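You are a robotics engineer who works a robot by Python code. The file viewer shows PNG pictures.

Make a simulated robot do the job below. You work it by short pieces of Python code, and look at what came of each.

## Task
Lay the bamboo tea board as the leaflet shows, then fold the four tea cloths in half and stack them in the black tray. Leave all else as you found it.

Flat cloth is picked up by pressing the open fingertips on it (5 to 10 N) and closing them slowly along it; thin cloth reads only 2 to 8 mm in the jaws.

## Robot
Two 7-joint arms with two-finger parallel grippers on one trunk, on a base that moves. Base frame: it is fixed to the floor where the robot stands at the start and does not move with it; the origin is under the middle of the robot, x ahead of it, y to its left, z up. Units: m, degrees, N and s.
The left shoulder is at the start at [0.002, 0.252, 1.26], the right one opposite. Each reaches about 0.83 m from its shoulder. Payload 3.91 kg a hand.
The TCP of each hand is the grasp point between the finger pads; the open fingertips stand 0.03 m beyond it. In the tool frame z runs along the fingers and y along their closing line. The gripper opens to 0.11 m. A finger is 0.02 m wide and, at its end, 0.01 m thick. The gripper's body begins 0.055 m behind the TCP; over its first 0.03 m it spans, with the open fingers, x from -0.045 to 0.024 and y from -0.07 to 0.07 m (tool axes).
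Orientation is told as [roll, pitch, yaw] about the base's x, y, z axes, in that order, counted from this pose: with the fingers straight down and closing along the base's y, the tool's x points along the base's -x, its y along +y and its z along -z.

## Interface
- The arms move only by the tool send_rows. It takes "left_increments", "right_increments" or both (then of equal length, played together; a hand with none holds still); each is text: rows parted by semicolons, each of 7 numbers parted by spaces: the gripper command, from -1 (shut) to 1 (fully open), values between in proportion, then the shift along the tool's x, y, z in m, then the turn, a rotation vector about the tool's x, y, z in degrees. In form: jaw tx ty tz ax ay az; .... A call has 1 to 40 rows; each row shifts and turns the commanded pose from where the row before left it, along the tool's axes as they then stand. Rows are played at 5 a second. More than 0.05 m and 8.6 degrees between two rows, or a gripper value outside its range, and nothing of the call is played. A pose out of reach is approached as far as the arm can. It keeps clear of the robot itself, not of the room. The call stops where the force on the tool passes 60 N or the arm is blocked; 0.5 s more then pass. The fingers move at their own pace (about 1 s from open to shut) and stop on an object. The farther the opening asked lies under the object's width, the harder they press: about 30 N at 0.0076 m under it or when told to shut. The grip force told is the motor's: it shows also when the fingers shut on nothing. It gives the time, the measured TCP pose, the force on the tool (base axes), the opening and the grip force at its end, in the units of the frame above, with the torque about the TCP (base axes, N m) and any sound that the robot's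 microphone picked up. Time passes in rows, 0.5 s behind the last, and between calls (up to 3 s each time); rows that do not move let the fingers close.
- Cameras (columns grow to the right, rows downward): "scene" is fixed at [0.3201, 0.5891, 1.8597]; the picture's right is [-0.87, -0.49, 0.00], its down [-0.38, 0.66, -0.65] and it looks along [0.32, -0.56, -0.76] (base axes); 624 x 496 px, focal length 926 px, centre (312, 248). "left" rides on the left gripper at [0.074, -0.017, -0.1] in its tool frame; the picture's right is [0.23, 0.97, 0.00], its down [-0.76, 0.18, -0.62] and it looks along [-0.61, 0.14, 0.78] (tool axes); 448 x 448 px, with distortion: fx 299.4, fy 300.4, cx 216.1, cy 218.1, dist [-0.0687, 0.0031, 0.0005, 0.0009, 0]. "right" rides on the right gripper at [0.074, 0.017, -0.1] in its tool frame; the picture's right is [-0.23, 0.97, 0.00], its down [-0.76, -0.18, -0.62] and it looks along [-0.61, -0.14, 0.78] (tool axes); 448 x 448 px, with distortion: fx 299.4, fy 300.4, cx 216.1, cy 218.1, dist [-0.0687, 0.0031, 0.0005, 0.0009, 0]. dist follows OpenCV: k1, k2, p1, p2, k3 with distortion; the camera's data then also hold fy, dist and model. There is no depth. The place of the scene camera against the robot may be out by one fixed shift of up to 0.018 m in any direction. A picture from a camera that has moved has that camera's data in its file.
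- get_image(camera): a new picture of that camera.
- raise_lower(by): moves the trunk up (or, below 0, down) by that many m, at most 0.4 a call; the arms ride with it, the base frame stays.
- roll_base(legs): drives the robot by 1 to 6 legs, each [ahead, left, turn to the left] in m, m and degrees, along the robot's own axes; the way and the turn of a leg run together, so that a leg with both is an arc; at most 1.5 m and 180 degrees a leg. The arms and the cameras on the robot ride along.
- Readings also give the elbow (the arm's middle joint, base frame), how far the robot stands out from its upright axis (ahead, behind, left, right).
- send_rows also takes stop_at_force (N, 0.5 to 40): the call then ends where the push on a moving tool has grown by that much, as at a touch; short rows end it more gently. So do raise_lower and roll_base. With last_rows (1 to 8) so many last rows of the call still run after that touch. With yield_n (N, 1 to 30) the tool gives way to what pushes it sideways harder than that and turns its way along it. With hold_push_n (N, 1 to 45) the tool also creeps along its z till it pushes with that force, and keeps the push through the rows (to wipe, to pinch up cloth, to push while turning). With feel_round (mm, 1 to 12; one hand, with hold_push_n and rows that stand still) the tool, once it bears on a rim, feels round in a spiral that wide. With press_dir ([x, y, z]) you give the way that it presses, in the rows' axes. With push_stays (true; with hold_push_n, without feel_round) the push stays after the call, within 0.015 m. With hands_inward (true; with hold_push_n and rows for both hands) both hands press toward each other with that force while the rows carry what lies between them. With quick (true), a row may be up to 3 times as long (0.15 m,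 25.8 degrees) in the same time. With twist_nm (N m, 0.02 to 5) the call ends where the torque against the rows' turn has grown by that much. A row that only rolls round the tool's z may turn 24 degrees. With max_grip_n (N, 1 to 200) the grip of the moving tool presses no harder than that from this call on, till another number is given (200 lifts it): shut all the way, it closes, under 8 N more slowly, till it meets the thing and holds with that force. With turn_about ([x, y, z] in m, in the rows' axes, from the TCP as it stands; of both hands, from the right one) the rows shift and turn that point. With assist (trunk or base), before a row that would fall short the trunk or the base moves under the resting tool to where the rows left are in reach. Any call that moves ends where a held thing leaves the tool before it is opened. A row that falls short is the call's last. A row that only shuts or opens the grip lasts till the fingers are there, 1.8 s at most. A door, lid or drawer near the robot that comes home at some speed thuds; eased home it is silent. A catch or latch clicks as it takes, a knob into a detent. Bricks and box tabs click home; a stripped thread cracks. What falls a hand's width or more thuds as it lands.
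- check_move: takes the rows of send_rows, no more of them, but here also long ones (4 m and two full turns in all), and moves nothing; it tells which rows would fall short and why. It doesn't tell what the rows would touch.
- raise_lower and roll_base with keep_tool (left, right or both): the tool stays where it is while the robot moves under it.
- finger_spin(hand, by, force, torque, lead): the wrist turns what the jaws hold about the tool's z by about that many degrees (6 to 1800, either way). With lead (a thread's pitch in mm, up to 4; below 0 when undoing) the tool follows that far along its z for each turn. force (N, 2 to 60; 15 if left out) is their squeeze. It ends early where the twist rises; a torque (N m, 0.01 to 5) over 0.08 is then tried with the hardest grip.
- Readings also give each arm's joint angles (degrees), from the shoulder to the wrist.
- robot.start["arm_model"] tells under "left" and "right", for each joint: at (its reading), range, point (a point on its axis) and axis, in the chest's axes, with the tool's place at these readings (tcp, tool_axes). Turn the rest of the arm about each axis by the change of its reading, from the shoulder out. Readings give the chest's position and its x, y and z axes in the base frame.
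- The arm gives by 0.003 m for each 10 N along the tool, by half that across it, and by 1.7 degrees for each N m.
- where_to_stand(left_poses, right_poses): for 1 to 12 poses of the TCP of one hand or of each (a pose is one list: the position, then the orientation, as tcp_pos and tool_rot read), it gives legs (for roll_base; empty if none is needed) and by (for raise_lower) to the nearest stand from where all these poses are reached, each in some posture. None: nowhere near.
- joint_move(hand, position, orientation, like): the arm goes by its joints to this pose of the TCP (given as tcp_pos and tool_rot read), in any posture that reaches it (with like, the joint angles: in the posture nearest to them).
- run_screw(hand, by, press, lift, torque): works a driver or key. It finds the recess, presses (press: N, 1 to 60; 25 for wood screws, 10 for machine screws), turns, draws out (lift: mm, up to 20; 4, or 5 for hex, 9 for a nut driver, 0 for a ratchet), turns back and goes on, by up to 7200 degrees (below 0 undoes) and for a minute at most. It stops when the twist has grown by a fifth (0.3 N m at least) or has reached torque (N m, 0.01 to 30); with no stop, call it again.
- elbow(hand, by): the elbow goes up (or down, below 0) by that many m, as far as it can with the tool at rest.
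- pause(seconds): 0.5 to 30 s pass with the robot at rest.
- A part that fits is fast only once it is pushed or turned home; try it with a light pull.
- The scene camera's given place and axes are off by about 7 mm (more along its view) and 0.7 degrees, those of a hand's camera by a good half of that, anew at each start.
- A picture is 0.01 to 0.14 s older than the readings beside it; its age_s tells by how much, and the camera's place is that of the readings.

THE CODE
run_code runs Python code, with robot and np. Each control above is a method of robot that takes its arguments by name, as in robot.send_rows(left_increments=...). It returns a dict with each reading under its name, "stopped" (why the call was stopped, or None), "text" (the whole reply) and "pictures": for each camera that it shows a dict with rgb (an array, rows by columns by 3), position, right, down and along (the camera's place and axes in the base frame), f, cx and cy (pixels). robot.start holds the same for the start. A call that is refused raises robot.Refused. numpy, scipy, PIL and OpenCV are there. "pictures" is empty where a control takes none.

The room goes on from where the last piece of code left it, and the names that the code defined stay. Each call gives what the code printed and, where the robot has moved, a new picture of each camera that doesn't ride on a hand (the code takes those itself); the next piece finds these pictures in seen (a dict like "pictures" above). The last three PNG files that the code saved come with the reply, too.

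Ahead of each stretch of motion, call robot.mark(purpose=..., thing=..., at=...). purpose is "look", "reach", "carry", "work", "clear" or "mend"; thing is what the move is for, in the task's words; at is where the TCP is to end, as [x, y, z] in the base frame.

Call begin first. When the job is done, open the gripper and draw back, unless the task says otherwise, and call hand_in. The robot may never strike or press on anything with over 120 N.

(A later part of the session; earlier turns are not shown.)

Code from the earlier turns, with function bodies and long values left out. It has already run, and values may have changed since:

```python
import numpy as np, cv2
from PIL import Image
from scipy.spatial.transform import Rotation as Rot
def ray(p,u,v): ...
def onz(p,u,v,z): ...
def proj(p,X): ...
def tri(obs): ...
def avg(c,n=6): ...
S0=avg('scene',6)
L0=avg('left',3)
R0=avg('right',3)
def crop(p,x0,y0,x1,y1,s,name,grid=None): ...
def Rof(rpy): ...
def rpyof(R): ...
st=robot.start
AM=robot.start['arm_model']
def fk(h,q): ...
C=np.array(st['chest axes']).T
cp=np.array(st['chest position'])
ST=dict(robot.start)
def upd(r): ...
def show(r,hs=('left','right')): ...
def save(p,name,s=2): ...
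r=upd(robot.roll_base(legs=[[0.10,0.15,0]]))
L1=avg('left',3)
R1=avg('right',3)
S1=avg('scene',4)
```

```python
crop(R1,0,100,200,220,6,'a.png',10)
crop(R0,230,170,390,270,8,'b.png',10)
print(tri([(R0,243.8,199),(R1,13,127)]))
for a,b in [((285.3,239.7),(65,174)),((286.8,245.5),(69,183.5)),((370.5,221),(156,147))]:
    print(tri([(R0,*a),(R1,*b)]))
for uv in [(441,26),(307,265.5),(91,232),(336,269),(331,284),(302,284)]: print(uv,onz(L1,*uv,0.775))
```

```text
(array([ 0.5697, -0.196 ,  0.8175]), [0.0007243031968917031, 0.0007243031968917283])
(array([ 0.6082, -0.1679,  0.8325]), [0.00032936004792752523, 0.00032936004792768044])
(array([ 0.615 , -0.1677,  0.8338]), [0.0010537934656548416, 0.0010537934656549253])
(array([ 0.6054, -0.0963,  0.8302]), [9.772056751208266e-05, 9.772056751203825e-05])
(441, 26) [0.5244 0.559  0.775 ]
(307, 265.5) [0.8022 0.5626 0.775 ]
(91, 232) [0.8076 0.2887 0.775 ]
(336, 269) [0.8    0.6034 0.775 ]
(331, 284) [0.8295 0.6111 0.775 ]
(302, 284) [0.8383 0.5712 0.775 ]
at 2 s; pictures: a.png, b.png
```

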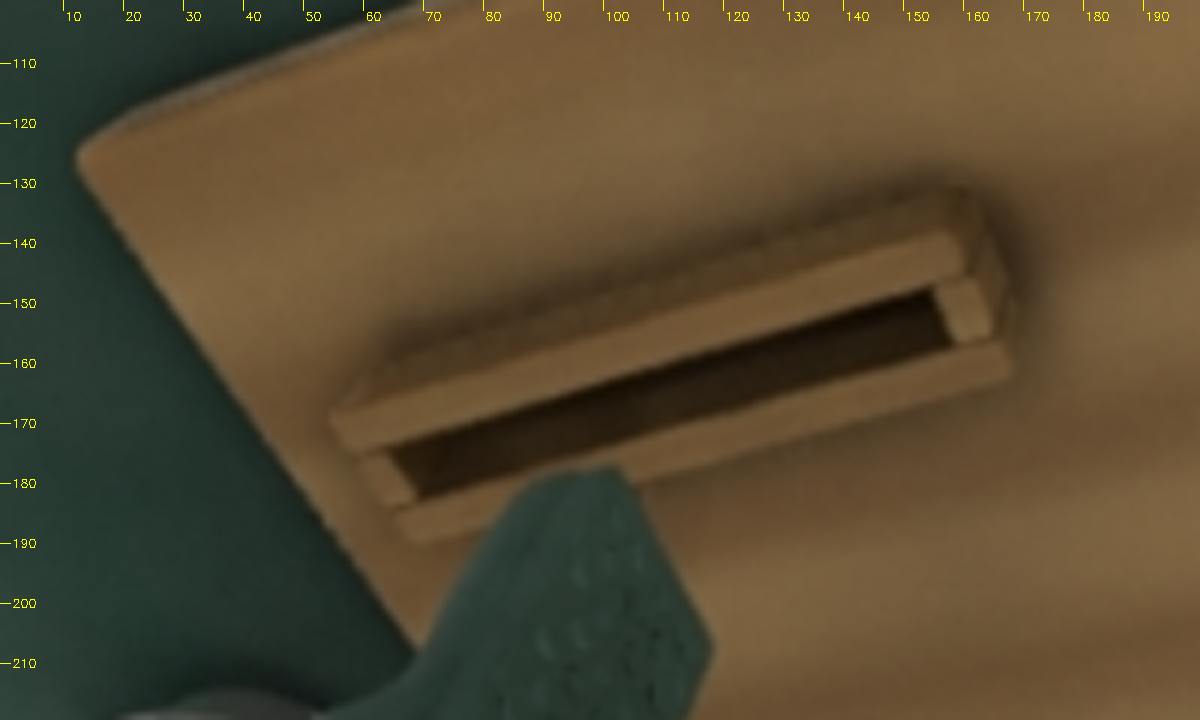

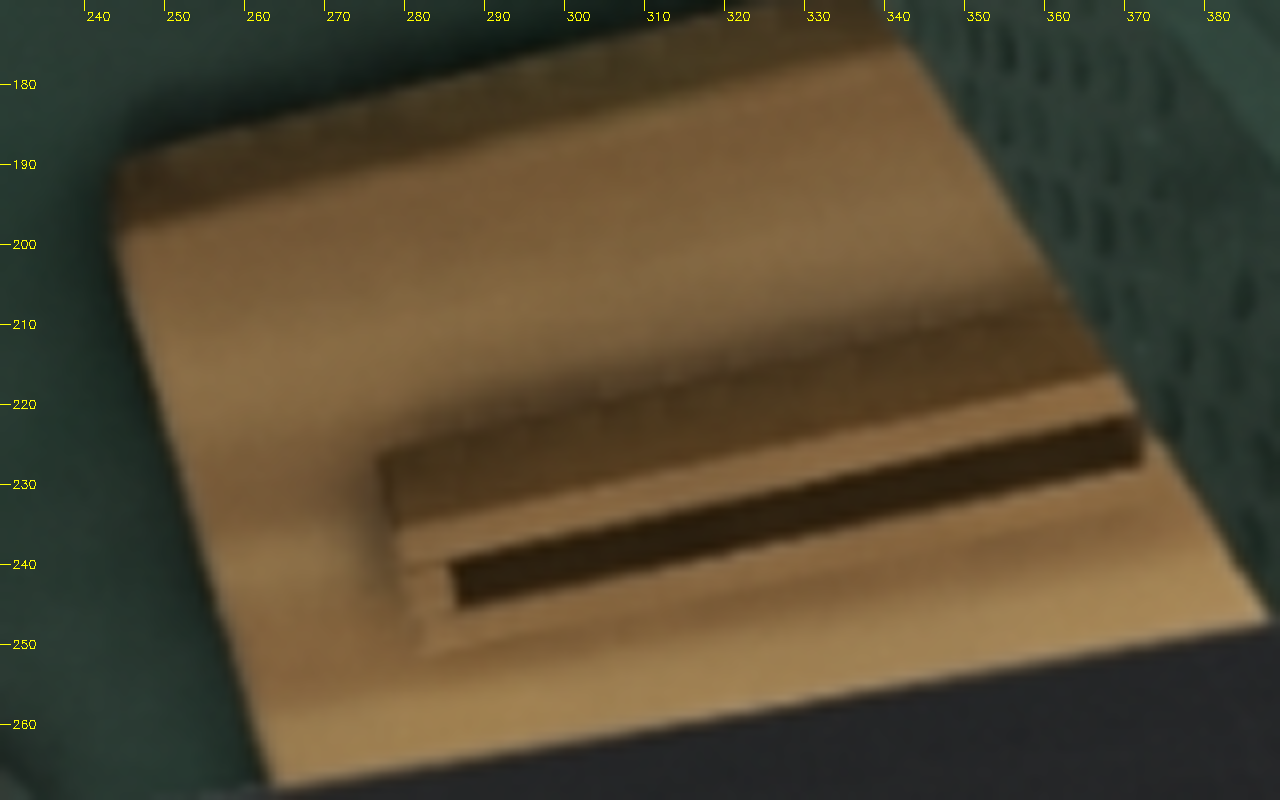

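```python
JAW={'left':1.0,'right':1.0}
def jw(w): return float(np.clip(w/0.055-1,-1,1))
def pose(h): return np.array(ST[h+'_tcp_pos'],float),Rof(ST[h+'_tool_rot'])
def plan(h,wps,v=0.18,w=38,sm=0.45,n=None,start=None):
    """wps: (pos,rpy|R|None,width|None[,speed]); smooth path, gives poses at 5 Hz"""
    p,R=pose(h) if start is None else start; j=JAW[h]
    T=[0];Ps=[p];Rs=[R];Js=[j]
    for wp in wps:
        p2=np.array(wp[0],float); R2=Rs[-1] if wp[1] is None else (np.array(wp[1]) if np.ndim(wp[1])==2 else Rof(wp[1]))
        j2=Js[-1] if len(wp)<3 or wp[2] is None else jw(wp[2]); vv=wp[3] if len(wp)>3 else v
        a=np.degrees(Rot.from_matrix(Rs[-1].T@R2).magnitude())
        T.append(T[-1]+max(np.linalg.norm(p2-Ps[-1])/vv,a/w,0.02));Ps.append(p2);Rs.append(R2);Js.append(j2)
    from scipy.spatial.transform import Slerp
    T=np.array(T);Ps=np.array(Ps);sl=Slerp(T,Rot.from_matrix(np.array(Rs)))
    tot=T[-1]+sm; N=max(int(np.ceil(tot/0.2)),n or 0)
    out=[(p,R,j)]
    for k in range(1,N+1):
        ts=np.clip(tot*k/N-np.linspace(0,sm,9),0,T[-1])
        out.append((np.array([np.interp(ts,T,Ps[:,i]).mean() for i in range(3)]),sl(ts).mean().as_matrix(),float(np.interp(ts,T,Js).mean())))
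    return out
def rows(seq):
    s=[]
    for (p,R,_),(p2,R2,j) in zip(seq[:-1],seq[1:]):
        d=R.T@(p2-p); a=Rot.from_matrix(R.T@R2).as_rotvec(degrees=True)
        s.append('%.4f %.5f %.5f %.5f %.3f %.3f %.3f'%(np.clip(j,-1,1),*d,*a))
    return s
def chk(left=None,right=None,**kw):
    pk={k:kw[k] for k in ('v','w','sm') if k in kw}
    out=[]
    for h,x in (('left',left),('right',right)):
        if x:
            rs=rows(plan(h,x,**pk))
            if len(rs)>40: 
                sq=plan(h,x,**pk); idx=np.linspace(0,len(sq)-1,40).round().astype(int); rs=rows([sq[i] for i in idx])
            out.append(robot.check_move(**{h+'_increments':';'.join(rs)})['text'])
    return out
def go(left=None,right=None,quiet=False,**kw):
    pk={k:kw.pop(k) for k in ('v','w','sm') if k in kw}
    hs={h:x for h,x in (('left',left),('right',right)) if x}
    n=max(len(plan(h,x,**pk))-1 for h,x in hs.items())
    sq={h:plan(h,x,n=n,**pk) for h,x in hs.items()}
    rs={h:rows(s) for h,s in sq.items()}
    for i in range(0,n,40):
        r=upd(robot.send_rows(**{h+'_increments':';'.join(x[i:i+40]) for h,x in rs.items()},**kw))
        if r['stopped']: break
    for h in hs: JAW[h]=sq[h][-1][2]
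    if not quiet: show(r,tuple(hs))
    return r
Lw=[([0.58,0.33,0.985],[0,0,0],None),([0.56,0.25,0.985],[0,0,0],None)]
Rw=[([0.58,-0.06,0.99],[0,0,0],None),([0.54,-0.10,1.02],[0,0,-15],None)]
print(chk(Lw,Rw))
robot.mark(purpose='reach',thing='green tea tin',at=[0.56,0.25,0.985])
r=go(Lw,Rw)
L2=avg('left',3); R2=avg('right',3); S2=avg('scene',4)
save(L2,'l.png'); save(R2,'r.png')
```

```text
['every row is in reach', 'every row is in reach']
t 4.4 stopped None base [0.0978, 0.1455, 0.4]
  left [0.5594, 0.25, 0.9849] [0.1, -0.2, 0.0] F [0.4, 0.1, 0.1] M [-0.01, 0.05, -0.01] w 0.11 0.0 elb [0.389, 0.5028, 1.1249] q [69.4, 22.5, -66.7, 91.8, 64.6, -101.7, 61.1]
  right [0.5399, -0.1001, 1.0203] [0.2, 0.1, -15.1] F [-0.3, 0.3, 0.0] M [-0.04, -0.05, -0.01] w 0.11 0.1 elb [0.3301, -0.3111, 1.1271] q [62.1, 42.4, -51.8, 104.6, 68.4, -107.7, 65.6]
  | left joints allow a turn about the tool's z of: [230.0, -120.0]
  | right joints allow a turn about the tool's z of: [110.0, -240.0]
at 4 s; pictures: scene, l.png, r.png
```

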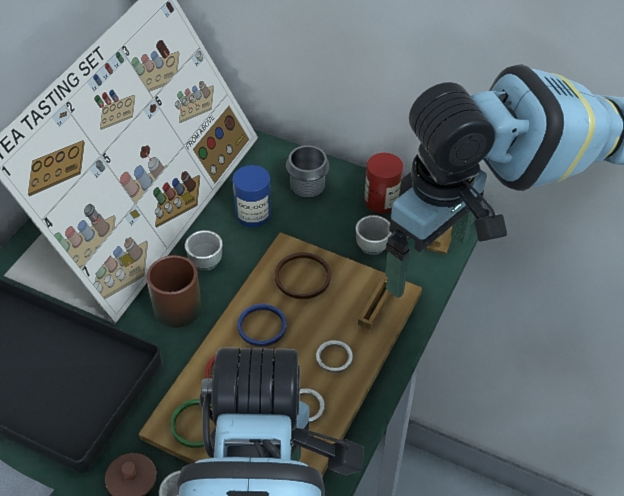

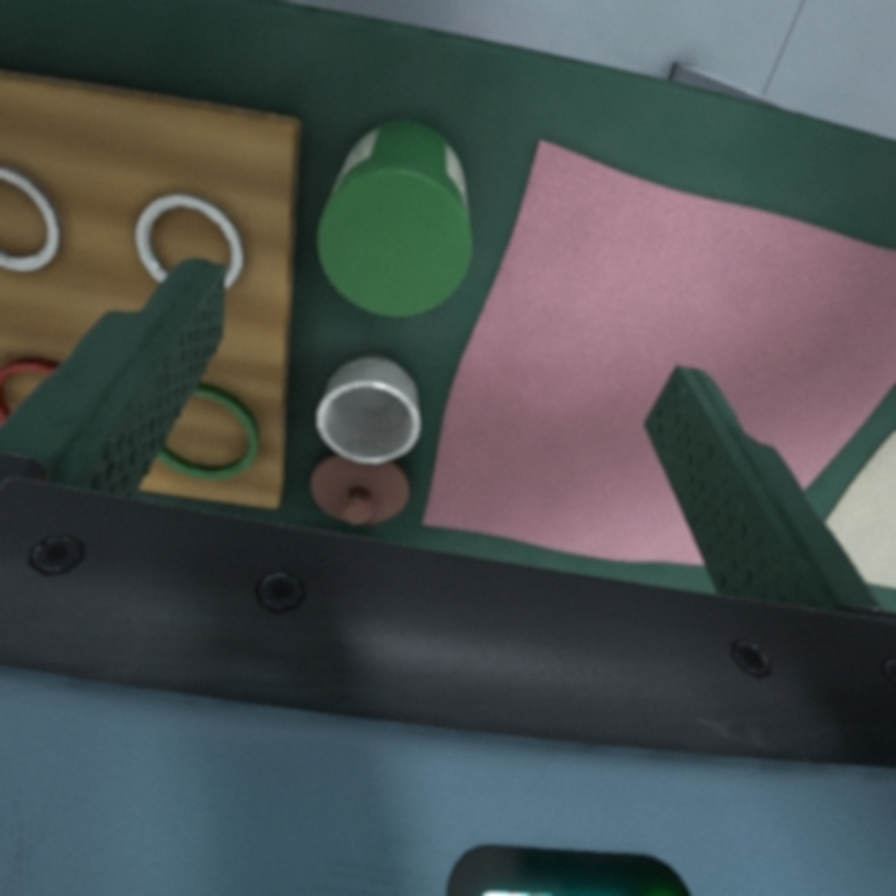

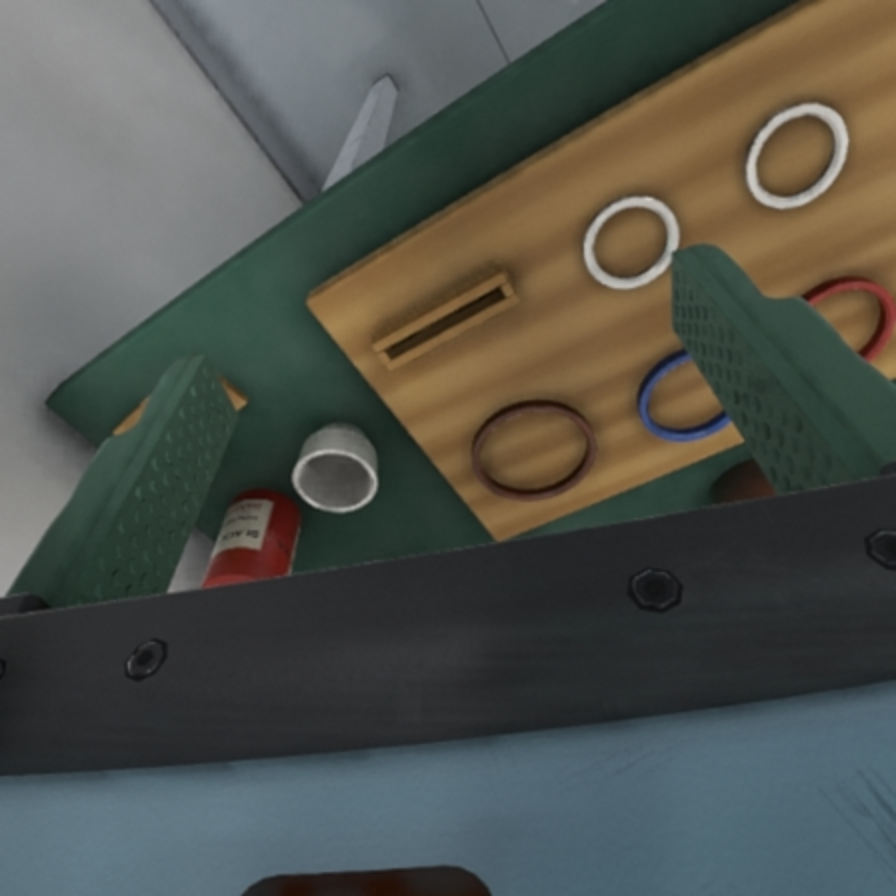

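```python
robot.mark(purpose='reach',thing='green tea tin',at=[0.56,0.25,0.985])
r=upd(robot.roll_base(legs=[[0.26,0.072,0]],keep_tool='left')); show(r); print(r['stands out'],r['chest position'])
L3=avg('left',3); R3=avg('right',3); S3=avg('scene',4)
save(L3,'l.png'); save(R3,'r.png')
```

```text
t 10.3 stopped None base [0.3588, 0.2203, 0.4]
  left [0.5582, 0.2515, 0.9849] [0.2, -0.1, 0.1] F [-0.1, 0.0, 0.2] M [0.0, 0.0, 0.0] w 0.11 0.1 elb [0.6181, 0.5298, 1.0569] q [57.7, 14.5, -77.7, 133.2, 61.0, -115.4, 107.6]
  right [0.7987, -0.0251, 1.0208] [0.2, 0.2, -14.9] F [-0.1, 0.3, 0.0] M [-0.04, -0.01, 0.0] w 0.11 0.1 elb [0.5899, -0.237, 1.127] q [62.1, 42.5, -51.6, 104.7, 68.4, -107.8, 65.6]
[0.49, 0.28, 0.38, 0.54] [0.3412, 0.2209, 1.2625]
at 10 s; pictures: scene, l.png, r.png
```

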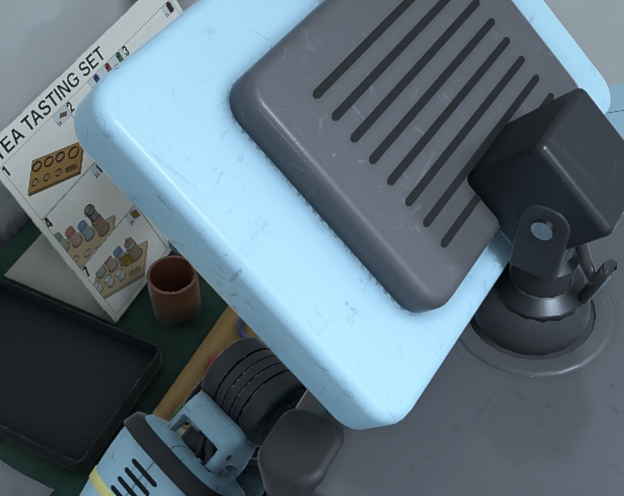

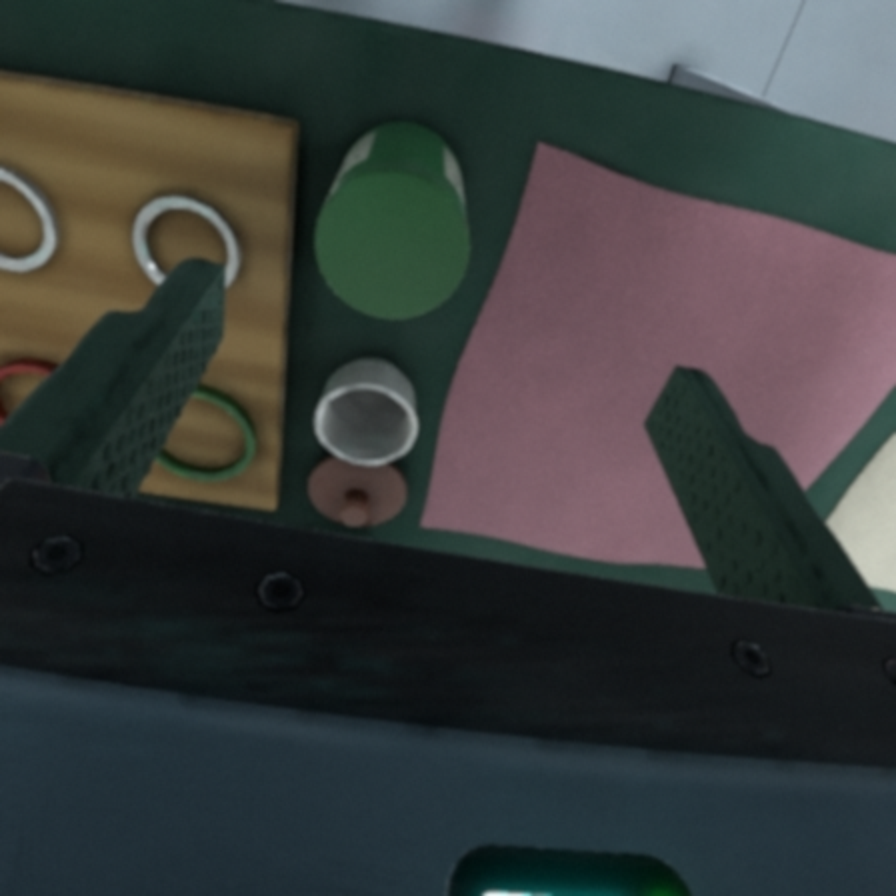

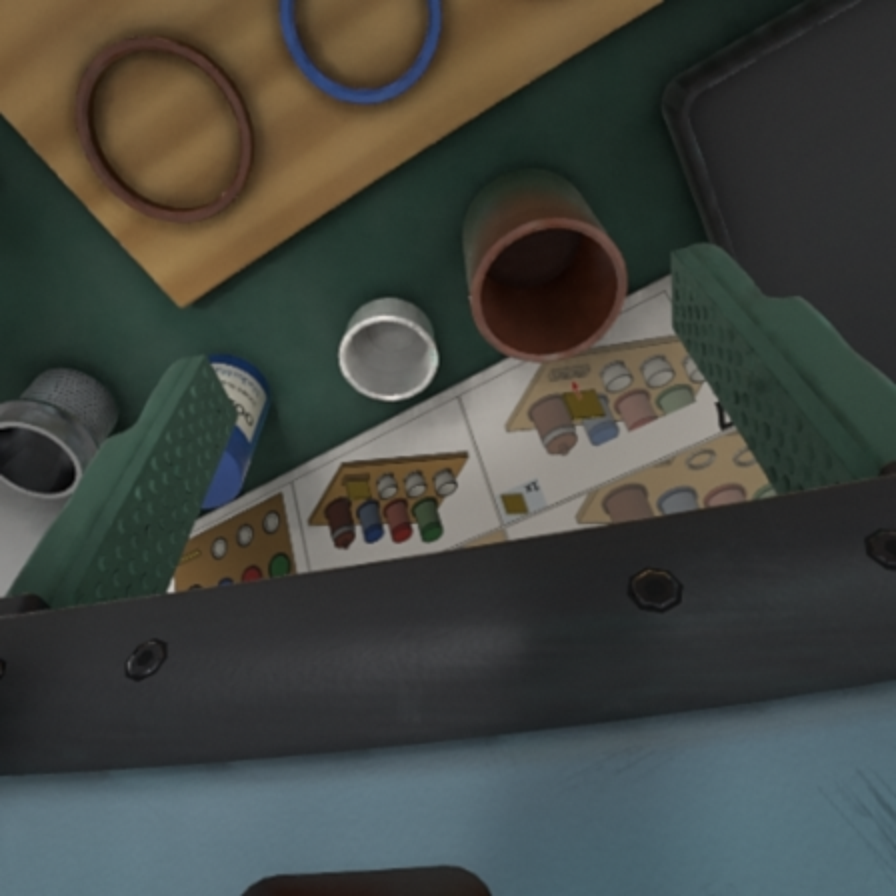

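```python
from scipy.optimize import least_squares
from scipy.ndimage import map_coordinates
V=dict(S1=S1,S0=S0,L0=L0,L1=L1,L2=L2,L3=L3,R0=R0,R1=R1,R2=R2,R3=R3)
def circ(c,r,n=60,a0=0,a1=360):
    a=np.radians(np.linspace(a0,a1,n,endpoint=(a1-a0)%360!=0)); return np.array(c)+r*np.stack([np.cos(a),np.sin(a),0*a],1)
MASK={}
m=np.zeros((448,448),np.uint8)
cv2.fillPoly(m,[np.array([[0,207],[50,153],[70,152],[90,126],[116,128],[115,175],[70,246],[360,293],[319,212],[337,180],[355,182],[374,214],[390,220],[440,298],[448,300],[448,448],[0,448]])],1); MASK['L']=m
m=np.zeros((448,448),np.uint8)
cv2.fillPoly(m,[np.array([[0,295],[50,218],[66,208],[86,176],[105,174],[122,206],[88,292],[384,245],[333,166],[333,122],[360,118],[386,145],[404,146],[448,190],[448,448],[0,448]])],1); MASK['R']=m
def samp(img,uv): return np.stack([map_coordinates(img[...,k].astype(float),[uv[...,1],uv[...,0]],order=1,mode='nearest') for k in range(3)],-1)
def ringpts(p,c,r,mask=None,half=0.0075):
    out=[]
    X=circ(c,r,72)
    for x in X:
        n=(x-c)/r; uv0=proj(p,x)[0]; t=proj(p,x+0.001*np.cross([0,0,1],n))[0]-uv0; t/=np.linalg.norm(t); nn=np.array([t[1],-t[0]])
        L=half*p['f']/np.linalg.norm(x-p['position'])+1
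        s=np.linspace(-L,L,41); uv=uv0+s[:,None]*nn
        H,W=p['rgb'].shape[:2]
        if (uv<1).any() or (uv[:,0]>W-2).any() or (uv[:,1]>H-2).any(): continue
        if mask is not None and mask[uv[:,1].round().astype(int),uv[:,0].round().astype(int)].any(): continue
        col=samp(p['rgb'],uv); ch=col/col.sum(1,keepdims=True); bg=(ch[:2].mean(0)+ch[-2:].mean(0))/2
        if np.linalg.norm(ch[:2].mean(0)-ch[-2:].mean(0))>0.03: continue
        d=np.linalg.norm(ch-bg,axis=1)
        if d.max()<0.03: continue
        w=np.clip((d/d.max()-0.35)/0.3,0,1); out.append(uv0+nn*(w@s)/w.sum())
    return np.array(out)
zr=0.820
init={'brown':{'S1':(302.5,275),'S0':(302.5,275),'R1':(171,258),'R2':(267,225),'R3':(83,65)},
 'blue':{'S1':(261.5,325),'R1':(281,245),'R2':(345,198),'R3':(180,8)},
 'red':{'S1':(230.5,372),'R1':(372,226),'R2':(422,162),'L2':(18,200),'L3':(17,201)},
 'green':{'S1':(197,423),'L2':(102,215),'L3':(101,217)},
 'w3':{'S0':(334,355.5),'R1':(257,138),'R2':(315.5,121)},
 'w2':{'S1':(305.5,405.5),'R1':(383,106),'R2':(398.5,78),'L2':(4,110),'L3':(3,110)},
 'w1':{'S1':(274,459.5),'L2':(94.5,123.5),'L3':(93.5,124)}}
rad=dict(brown=.038,blue=.0325,red=.0325,green=.0325,w1=.0235,w2=.0235,w3=.0235)
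del init['brown']['S1']
def circ_res(p,uv,c,r):
    # pixel distance of image points to the projected circle
    Q=proj(p,circ(c,r,180)); A=Q; B=np.roll(Q,-1,0)
    i=np.argmin(((uv[:,None]-((A+B)/2)[None])**2).sum(2),1); t=B[i]-A[i]; t/=np.linalg.norm(t,axis=1,keepdims=True)
    e=uv-A[i]; return e[:,0]*t[:,1]-e[:,1]*t[:,0]
RO={}
for n,d in init.items():
    for vn,uv in d.items():
        p=V[vn]; c=onz(p,*uv,zr); r=rad[n]
        for it in range(3):
            pts=ringpts(p,c,r,MASK.get(vn[0]))
            if len(pts)<8: break
            s=least_squares(lambda x:np.r_[circ_res(p,pts,np.r_[x[:2],zr],x[2]),(x[2]-rad[n])*300],np.r_[c[:2],r],loss='soft_l1',f_scale=0.5); c=np.r_[s.x[:2],zr]; r=s.x[2]
        RO[n,vn]=pts
        print(n,vn,len(pts),c,round(r,4),round(float(np.std(s.fun)),2))
```

```text
brown S0 71 [ 0.7441 -0.1269  0.82  ] 0.0379 0.31
brown R1 44 [ 0.7248 -0.1257  0.82  ] 0.0377 0.5
brown R2 69 [ 0.724  -0.1243  0.82  ] 0.0376 0.4
brown R3 72 [ 0.7246 -0.1253  0.82  ] 0.0374 0.49
blue S1 72 [ 0.7501 -0.0256  0.82  ] 0.0308 0.11
blue R1 43 [ 0.7321 -0.0218  0.82  ] 0.031 0.27
blue R2 40 [ 0.7317 -0.0203  0.82  ] 0.0308 0.18
blue R3 39 [ 0.7285 -0.0218  0.82  ] 0.0314 0.09
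red S1 72 [0.7449 0.0613 0.82  ] 0.031 0.35
red R1 1 [0.7222 0.0602 0.82  ] 0.0325 0.35
red R2 1 [0.7243 0.0719 0.82  ] 0.0325 0.35
red L2 0 [0.7161 0.0611 0.82  ] 0.0325 0.35
red L3 0 [0.7163 0.0623 0.82  ] 0.0325 0.35
green S1 72 [0.7415 0.1454 0.82  ] 0.0309 0.13
green L2 42 [0.7183 0.152  0.82  ] 0.0304 0.17
green L3 41 [0.7184 0.1525 0.82  ] 0.0306 0.18
w3 S0 72 [ 0.6385 -0.0298  0.82  ] 0.0218 0.1
w3 R1 72 [ 0.6203 -0.028   0.82  ] 0.022 0.13
w3 R2 62 [ 0.6205 -0.0262  0.82  ] 0.0218 0.09
w2 S1 72 [0.6342 0.0554 0.82  ] 0.0217 0.12
w2 R1 53 [0.6153 0.058  0.82  ] 0.0219 0.18
w2 R2 72 [0.6158 0.0595 0.82  ] 0.0219 0.11
w2 L2 35 [0.612  0.0638 0.82  ] 0.0215 0.13
w2 L3 7 [0.6117 0.0661 0.82  ] 0.0235 0.13
w1 S1 72 [0.6299 0.1407 0.82  ] 0.0218 0.12
w1 L2 44 [0.6087 0.148  0.82  ] 0.0214 0.13
w1 L3 45 [0.6084 0.1485 0.82  ] 0.0214 0.15
at 10 s; pictures: none, as the robot has not moved
```

```python
PT={'bNR':{'R0':(243.8,199),'R1':(12.5,126.5),'R2':(153,151.5),'S0':(421.3,286.8)},
 'bFR':{'S0':(280,231.7),'R2':(249.5,271),'R3':(92,153.5)},
 'bFL':{'S1':(138.5,434),'L2':(139.5,253.5),'L3':(138,255)},
 'bNL':{'L0':(134.5,126.5),'L2':(147.5,62.5),'L3':(146.5,63.5)},
 's1':{'R0':(285.8,239.7),'R1':(63.7,174.3),'R2':(192.5,174.5)},
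 's2':{'R0':(287,245.7),'R1':(69,183.2),'R2':(196,180)},
 's3':{'R0':(370.5,221),'R1':(154.8,147.3),'R2':(249.5,143)},
 's4':{'R0':(372,227.3),'R1':(158.5,157),'R2':(252,148.5)},
 'pNR':{'L0':(262.7,129.7),'L2':(270,70),'L3':(269,70.5)},
 'pFR':{'L1':(91,232),'L2':(211.5,262),'L3':(210,263)}}
def adj(p,d):
    q=dict(p); Rm=Rot.from_rotvec(d[3:]).as_matrix(); B=np.array([p['right'],p['down'],p['along']]).T
    q['position']=np.array(p['position'])+B@d[:3]; B2=B@Rm; q['right'],q['down'],q['along']=B2.T; return q
rn=list(init); vn_=[v for v in V if v[0]!='S']; pn=list(PT)
x0=np.r_[np.zeros(18),np.zeros(6*len(vn_)),[0.82,.0377,.031,.0218,0.817,0.832,0.805],
  np.ravel([onz(V[list(init[n])[-1]],*list(init[n].values())[-1],zr)[:2] for n in rn]),
  np.ravel([onz(V[list(PT[n])[-1]],*list(PT[n].values())[-1],0.817)[:2] for n in pn])]
def unpack(x):
    cam={'S':x[:6],'L':x[6:12],'R':x[12:18]}; k=18; dv={}
    for v in vn_: dv[v]=x[k:k+6];k+=6
    g=x[k:k+7];k+=7
    rc={n:np.r_[x[k+2*i:k+2*i+2],g[0]] for i,n in enumerate(rn)};k+=2*len(rn)
    pc={n:np.r_[x[k+2*i:k+2*i+2],{'b':g[4],'s':g[5],'p':g[6]}[n[0]]] for i,n in enumerate(pn)}
    W={v:adj(V[v],cam[v[0]]+dv.get(v,0)) for v in V}
    return cam,dv,g,rc,pc,W
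def res(x):
    cam,dv,g,rc,pc,W=unpack(x); o=[]
    o+= [cam['S']/np.r_[[.012]*3,[.01]*3],cam['L']/np.r_[[.003]*3,[.005]*3],cam['R']/np.r_[[.003]*3,[.005]*3]]
    o+= [dv[v]/np.r_[[.001]*3,[.002]*3] for v in vn_]
    for (n,v),pts in RO.items():
        if len(pts)>20: o.append(circ_res(W[v],pts[::2],rc[n],g[1] if n=='brown' else g[3] if n[0]=='w' else g[2])/0.8)
    for n,d in PT.items():
        for v,uv in d.items(): o.append((proj(W[v],pc[n])[0]-uv)/0.7)
    return np.concatenate(o)
s=least_squares(res,x0,loss='soft_l1',x_scale=0.01,max_nfev=25)
CAM,dv,g,RC,PC,W=unpack(s.x)
print(CAM);print(g);print(RC);print(PC);print({k:v[:3] for k,v in dv.items()})
print(np.std(s.fun))
for n,d in PT.items(): print(n,{v:(proj(W[v],PC[n])[0]-uv).round(1).tolist() for v,uv in d.items()})
crop(R3,0,70,330,270,4,'a.png',20); crop(L2,140,50,260,280,5,'b.png',10)
```

```text
{'S': array([-0.0046,  0.0086, -0.0032, -0.0011,  0.015 , -0.0098]), 'L': array([-0.003 ,  0.001 , -0.0016,  0.0032,  0.0001, -0.0079]), 'R': array([ 0.0015, -0.0012,  0.0012, -0.0019, -0.0055,  0.0009])}
[0.819  0.0376 0.0307 0.0217 0.8165 0.8319 0.8006]
{'brown': array([ 0.724 , -0.1249,  0.819 ]), 'blue': array([ 0.7302, -0.0219,  0.819 ]), 'red': array([0.725 , 0.0643, 0.819 ]), 'green': array([0.7217, 0.1483, 0.819 ]), 'w3': array([ 0.6198, -0.0275,  0.819 ]), 'w2': array([0.6152, 0.0577, 0.819 ]), 'w1': array([0.6111, 0.1432, 0.819 ])}
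{'bNR': array([ 0.5694, -0.1951,  0.8165]), 'bFR': array([ 0.797 , -0.182 ,  0.8165]), 'bFL': array([0.7756, 0.1975, 0.8165]), 'bNL': array([0.5487, 0.1859, 0.8165]), 's1': array([ 0.6078, -0.167 ,  0.8319]), 's2': array([ 0.6155, -0.1669,  0.8319]), 's3': array([ 0.6039, -0.0956,  0.8319]), 's4': array([ 0.611 , -0.0953,  0.8319]), 'pNR': array([0.5333, 0.2895, 0.8006]), 'pFR': array([0.7846, 0.294 , 0.8006])}
{'L0': array([ 0.0004, -0.    , -0.0004]), 'L1': array([-0.0001, -0.0003, -0.    ]), 'L2': array([ 0.    ,  0.0003, -0.0003]), 'L3': array([-0.0007,  0.0001,  0.0005]), 'R0': array([ 0.0003,  0.0003, -0.0007]), 'R1': array([ 0.0001, -0.0005,  0.0009]), 'R2': array([-0.0006, -0.0003,  0.0002]), 'R3': array([ 0.0002,  0.0003, -0.0001])}
0.42637051506607504
bNR {'R0': [-0.1, -0.0], 'R1': [0.1, -0.0], 'R2': [-0.1, -0.3], 'S0': [-0.3, -0.3]}
bFR {'S0': [-0.6, 0.1], 'R2': [-0.3, -0.4], 'R3': [-0.2, 0.1]}
bFL {'S1': [0.4, 0.1], 'L2': [-0.0, 0.6], 'L3': [0.0, 0.0]}
bNL {'L0': [-0.3, 0.1], 'L2': [0.4, 0.0], 'L3': [-0.1, -0.1]}
s1 {'R0': [-0.2, -0.2], 'R1': [0.7, 0.1], 'R2': [-0.8, -0.0]}
s2 {'R0': [-0.4, 0.2], 'R1': [0.9, -0.1], 'R2': [-0.6, -0.3]}
s3 {'R0': [1.8, 0.0], 'R1': [-0.7, 0.5], 'R2': [-0.1, -0.2]}
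s4 {'R0': [-0.0, 0.2], 'R1': [-0.3, -0.0], 'R2': [0.5, -0.2]}
pNR {'L0': [0.5, -0.1], 'L2': [-0.1, -0.2], 'L3': [-0.4, 0.3]}
pFR {'L1': [-0.0, -0.1], 'L2': [-0.1, 0.2], 'L3': [0.1, 0.1]}
at 10 s; pictures: a.png, b.png
```

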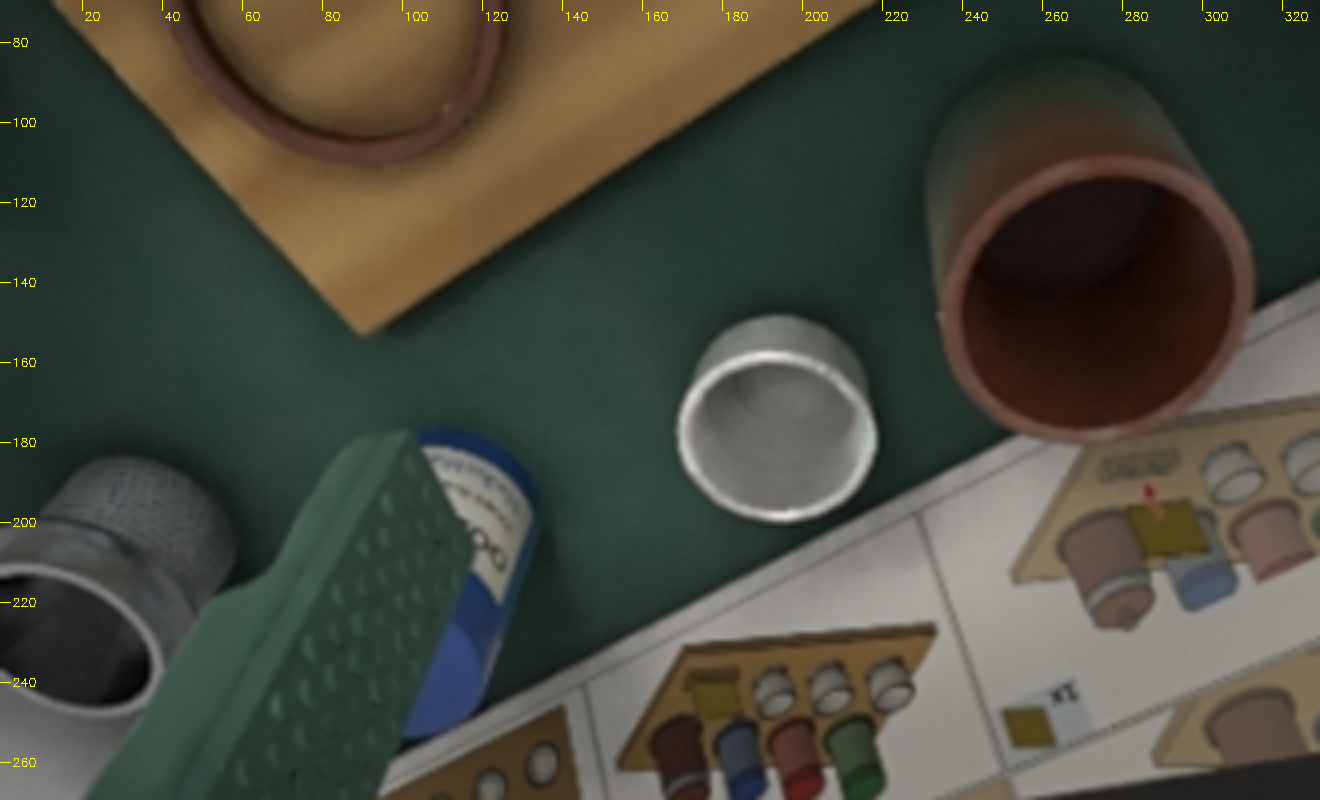

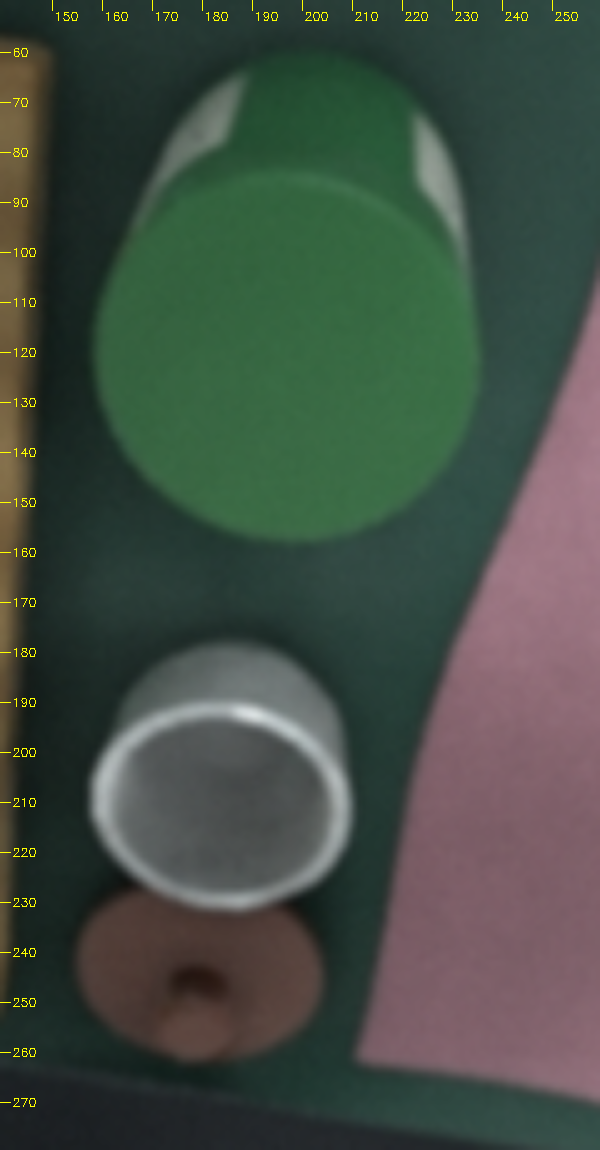

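```python
from scipy.ndimage import gaussian_filter1d
def edges(p,c,r,a0=0,a1=360,k=2.0,mask=None,n=48,pol=0):
    out=[];c=np.array(c)
    for x in circ(c,r,n,a0,a1):
        nr=(x-c)/r; uv0=proj(p,x)[0]; t=proj(p,x+0.001*np.cross([0,0,1],nr))[0]-uv0; t/=np.linalg.norm(t); nn=np.array([t[1],-t[0]])
        if nn@(proj(p,x+0.001*nr)[0]-uv0)<0: nn=-nn
        s=np.arange(-k-1.5,k+1.51,0.25); uv=uv0+s[:,None]*nn; H,Wd=p['rgb'].shape[:2]
        if (uv<1).any() or (uv[:,0]>Wd-2).any() or (uv[:,1]>H-2).any(): continue
        if mask is not None and mask[uv[:,1].round().astype(int),uv[:,0].round().astype(int)].any(): continue
        col=(samp(p['rgb'],uv)+samp(p['rgb'],uv+t)+samp(p['rgb'],uv-t))/3
        G=gaussian_filter1d(col,2.5,axis=0,order=1,mode='nearest'); g=np.linalg.norm(G,axis=1) if pol==0 else np.maximum(pol*G.sum(1),0)
        g=g[6:-6]; i=int(np.argmax(g))
        if 0<i<len(g)-1 and g[i]>0.6: out.append(uv0+nn*s[6+i])
    return np.array(out)
def fitc(obs,x,fixz=None,fixr=None,refine=2,pol=0):
    x=np.array(x,float); O=[(p,np.array(pts,float)) for p,pts in obs]
    def f(x): return np.concatenate([circ_res(p,pts,x[:3],x[3]) for p,pts in O if len(pts)]+[[0 if fixz is None else (x[2]-fixz)*1e5,0 if fixr is None else (x[3]-fixr)*1e5]])
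    s=least_squares(f,x,x_scale=0.01,loss='soft_l1',f_scale=0.5);x=s.x
    for i in range(refine):
        O=[(p,edges(p,x[:3],x[3],k=1.5,pol=pol,mask=p.get('mask'))) for p,_ in O]
        s=least_squares(f,x,x_scale=0.01,loss='soft_l1',f_scale=0.5);x=s.x
    return x,round(float(np.std(s.fun)),2)
for v in W:
    if v[0] in MASK: W[v]['mask']=MASK[v[0]]
def ell(u,v,a,b): return [(u-a,v),(u+a,v),(u,v-b),(u,v+b)]
OB={}
OB['green']=fitc([(W['L2'],[(158.3,120),(235.5,124),(197,84),(198,157.5),(170,146),(224,147)]),(W['L0'],[(143.5,197),(224.5,200),(184,165.5),(186,232)])],[.575,.235,.88,.027],refine=0)
OB['pot']=fitc([(W['R3'],[(234,148),(312.5,143),(276,108.5),(270,180),(300,169),(246,123)]),(W['S0'],[(146.7,275),(197,273.5),(174,255),(171,293.7)])],[.86,.0,.89,.034],refine=0)
OB['cupB']=fitc([(W['R3'],[(169,177),(218.5,179),(192,157),(195,200)]),(W['S0'],[(184.2,245.5),(222,244),(204,229.7),(203,259)])],[.88,-.09,.84,.025],pol=-1)
OB['cupA']=fitc([(W['R2'],[(146,239),(189.5,241),(167,224.5),(168,256.5)]),(W['S0'],[(355,228),(391.7,229),(373,214.3),(373,243)])],[.68,-.25,.84,.025],pol=-1)
OB['cupC']=fitc([(W['L2'],[(157.7,209),(210,212),(184,190),(185,232)]),(W['S0'],[(158.7,490),(205,489),(182,469.5)])],[.69,.24,.84,.025],pol=-1)
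OB['str']=fitc([(W['R3'],[(10,210.5),(40,235),(23,248.5),(2,243)]),(W['S0'],[(288,159),(326.3,158.5),(307,144.7),(307,173.5)])],[.82,-.3,.865,.026],refine=0)
zt=0.802
zg=OB['green'][0][2]
OB['blue']=fitc([(W['S0'],[(232.3,178),(269.3,178),(251,164.7),(251,191.7)])],[.86,-.2,zg,.027],fixz=zg)
OB['red']=fitc([(W['S0'],[(366.3,165),(402.3,165),(384,152),(384.5,177.7)])],[.70,-.33,zg,.027],fixz=zg)
OB['lid']=fitc([(W['L2'],[(154.8,242),(204.3,246),(180,262),(165,228)]),(W['S0'],[(104.7,477),(156,473.5),(132,452.5)])],[.76,.24,.81,.028],refine=0)
for k,v in OB.items(): print(k,v)
def overlay(p,cs,box,s,name,grid=None):
    x0,y0,x1,y1=box; im=cv2.resize(p['rgb'][y0:y1,x0:x1],None,fx=s,fy=s,interpolation=cv2.INTER_CUBIC)
    for c in cs:
        X=circ(c[:3],c[3],40) if np.ndim(c)==1 and len(c)==4 else np.atleast_2d(c)
        for u,v in proj(p,X): cv2.circle(im,(int(round((u-x0+.5)*s-.5)),int(round((v-y0+.5)*s-.5))),1,(255,255,0),-1)
    if grid:
        for x in range((x0//grid+1)*grid,x1,grid):
            X=int((x-x0+.5)*s); cv2.line(im,(X,0),(X,10),(255,255,0),1); cv2.putText(im,str(x),(X+2,20),0,0.4,(255,255,0),1)
        for y in range((y0//grid+1)*grid,y1,grid):
            Y=int((y-y0+.5)*s); cv2.line(im,(0,Y),(10,Y),(255,255,0),1); cv2.putText(im,str(y),(12,Y+4),0,0.4,(255,255,0),1)
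    Image.fromarray(im).save(name)
cs=[v[0] for v in OB.values()]+[np.r_[OB[k][0][:2],zt,r] for k,r in dict(green=.026,blue=.026,red=.026,pot=.033,cupA=.018,cupB=.018,cupC=.018,str=.023).items()]
overlay(W['S0'],cs,(130,130,470,330),4,'a.png');overlay(W['R3'],cs,(0,70,330,270),4,'b.png');overlay(W['L2'],cs,(140,50,260,280),5,'c.png')
```

```text
green (array([0.5668, 0.2346, 0.8782, 0.0272]), 0.3)
pot (array([0.857 , 0.0015, 0.8764, 0.034 ]), 0.52)
cupB (array([ 0.8722, -0.0926,  0.8345,  0.0272]), 0.21)
cupA (array([ 0.6708, -0.2409,  0.8399,  0.027 ]), 0.3)
cupC (array([0.6786, 0.2408, 0.8373, 0.027 ]), 0.2)
str (array([ 0.8088, -0.2843,  0.8786,  0.0291]), 0.73)
blue (array([ 0.8596, -0.2058,  0.8782,  0.0275]), 0.25)
red (array([ 0.7007, -0.3313,  0.8782,  0.0271]), 0.19)
lid (array([0.7541, 0.2455, 0.8087, 0.0314]), 0.23)
at 10 s; pictures: a.png, b.png, c.png
```

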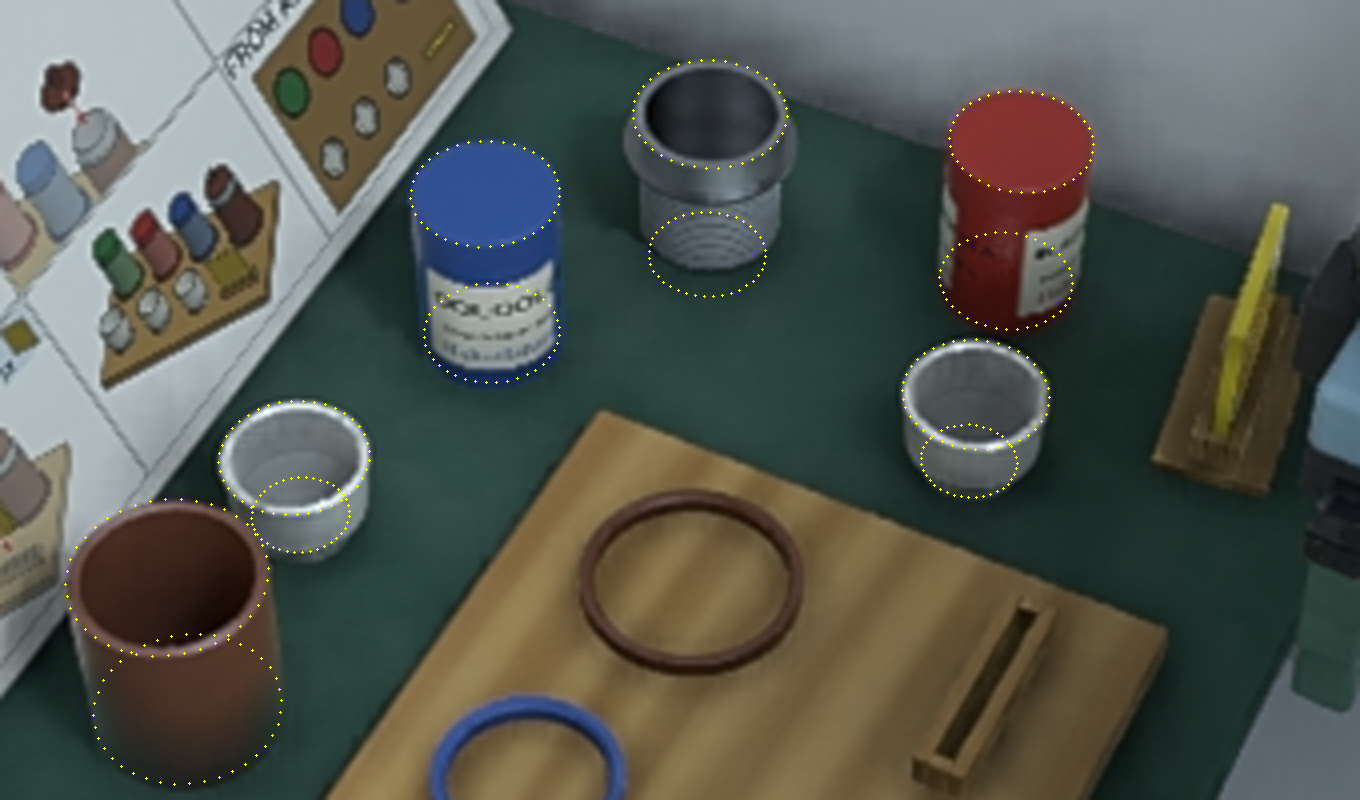

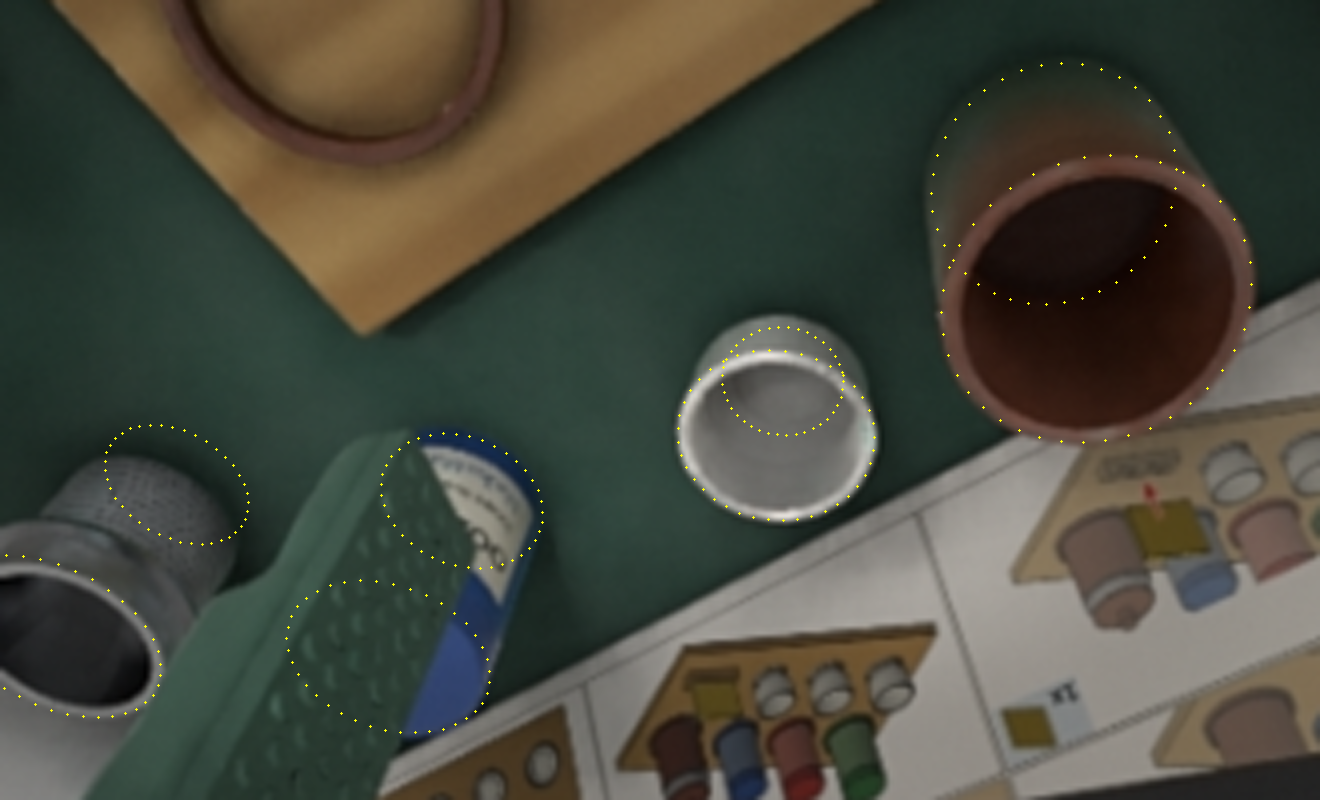

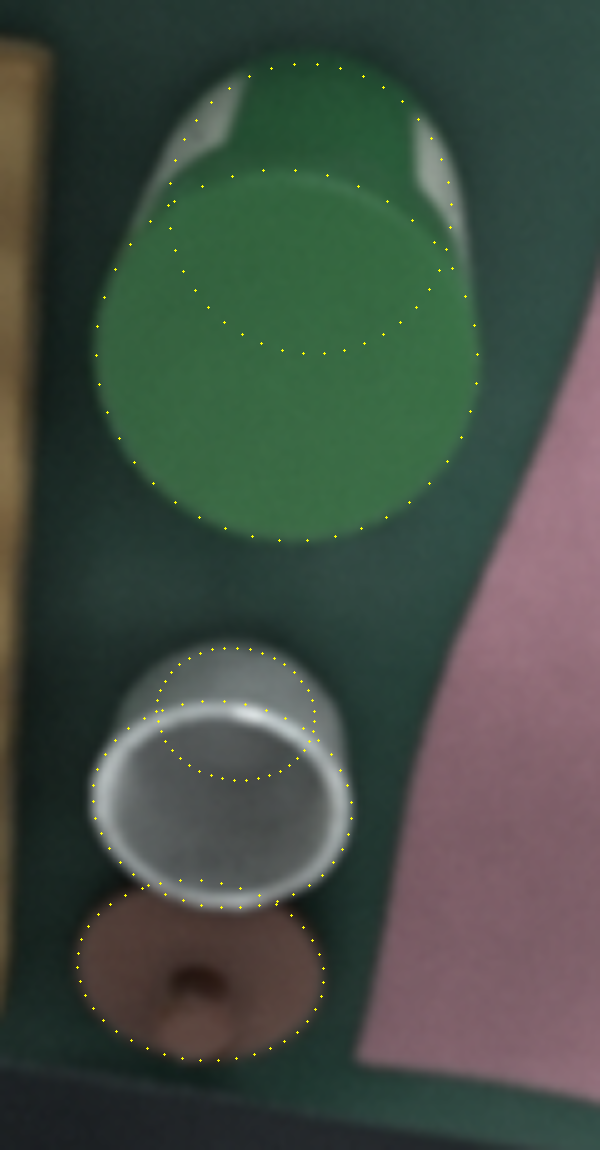

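```python
def cam(h,n=3):
    p=adj(avg(h,n),CAM[h[0].upper()]); p['tcp'],p['R']=pose(h); return p
for h,nm in (('left','a.png'),('right','b.png')):
    p=cam(h); t,R=pose(h)
    pts=[t+R@[x,y,z] for x in(-.01,.01) for y in(-.055,.055) for z in (0.03,0.02,0.01,0,-0.01,-0.02)]
    overlay(p,[np.array(pts)],(0,100,448,320),3,nm,20)
g0=np.array([0.5668,0.2346,0.858]); gr=RC['green']
Lw=[([g0[0],g0[1],0.93],[0,0,0],0.08),(g0,None,None,0.1),([g0[0],g0[1],0.90],None,None),([gr[0]-0.03,gr[1]+0.02,0.92],[0,0,-20],None),([gr[0],gr[1],0.87],[0,0,-20],None)]
print(chk(Lw))
```

```text
['every row is in reach']
at 10 s; pictures: scene, a.png, b.png
```

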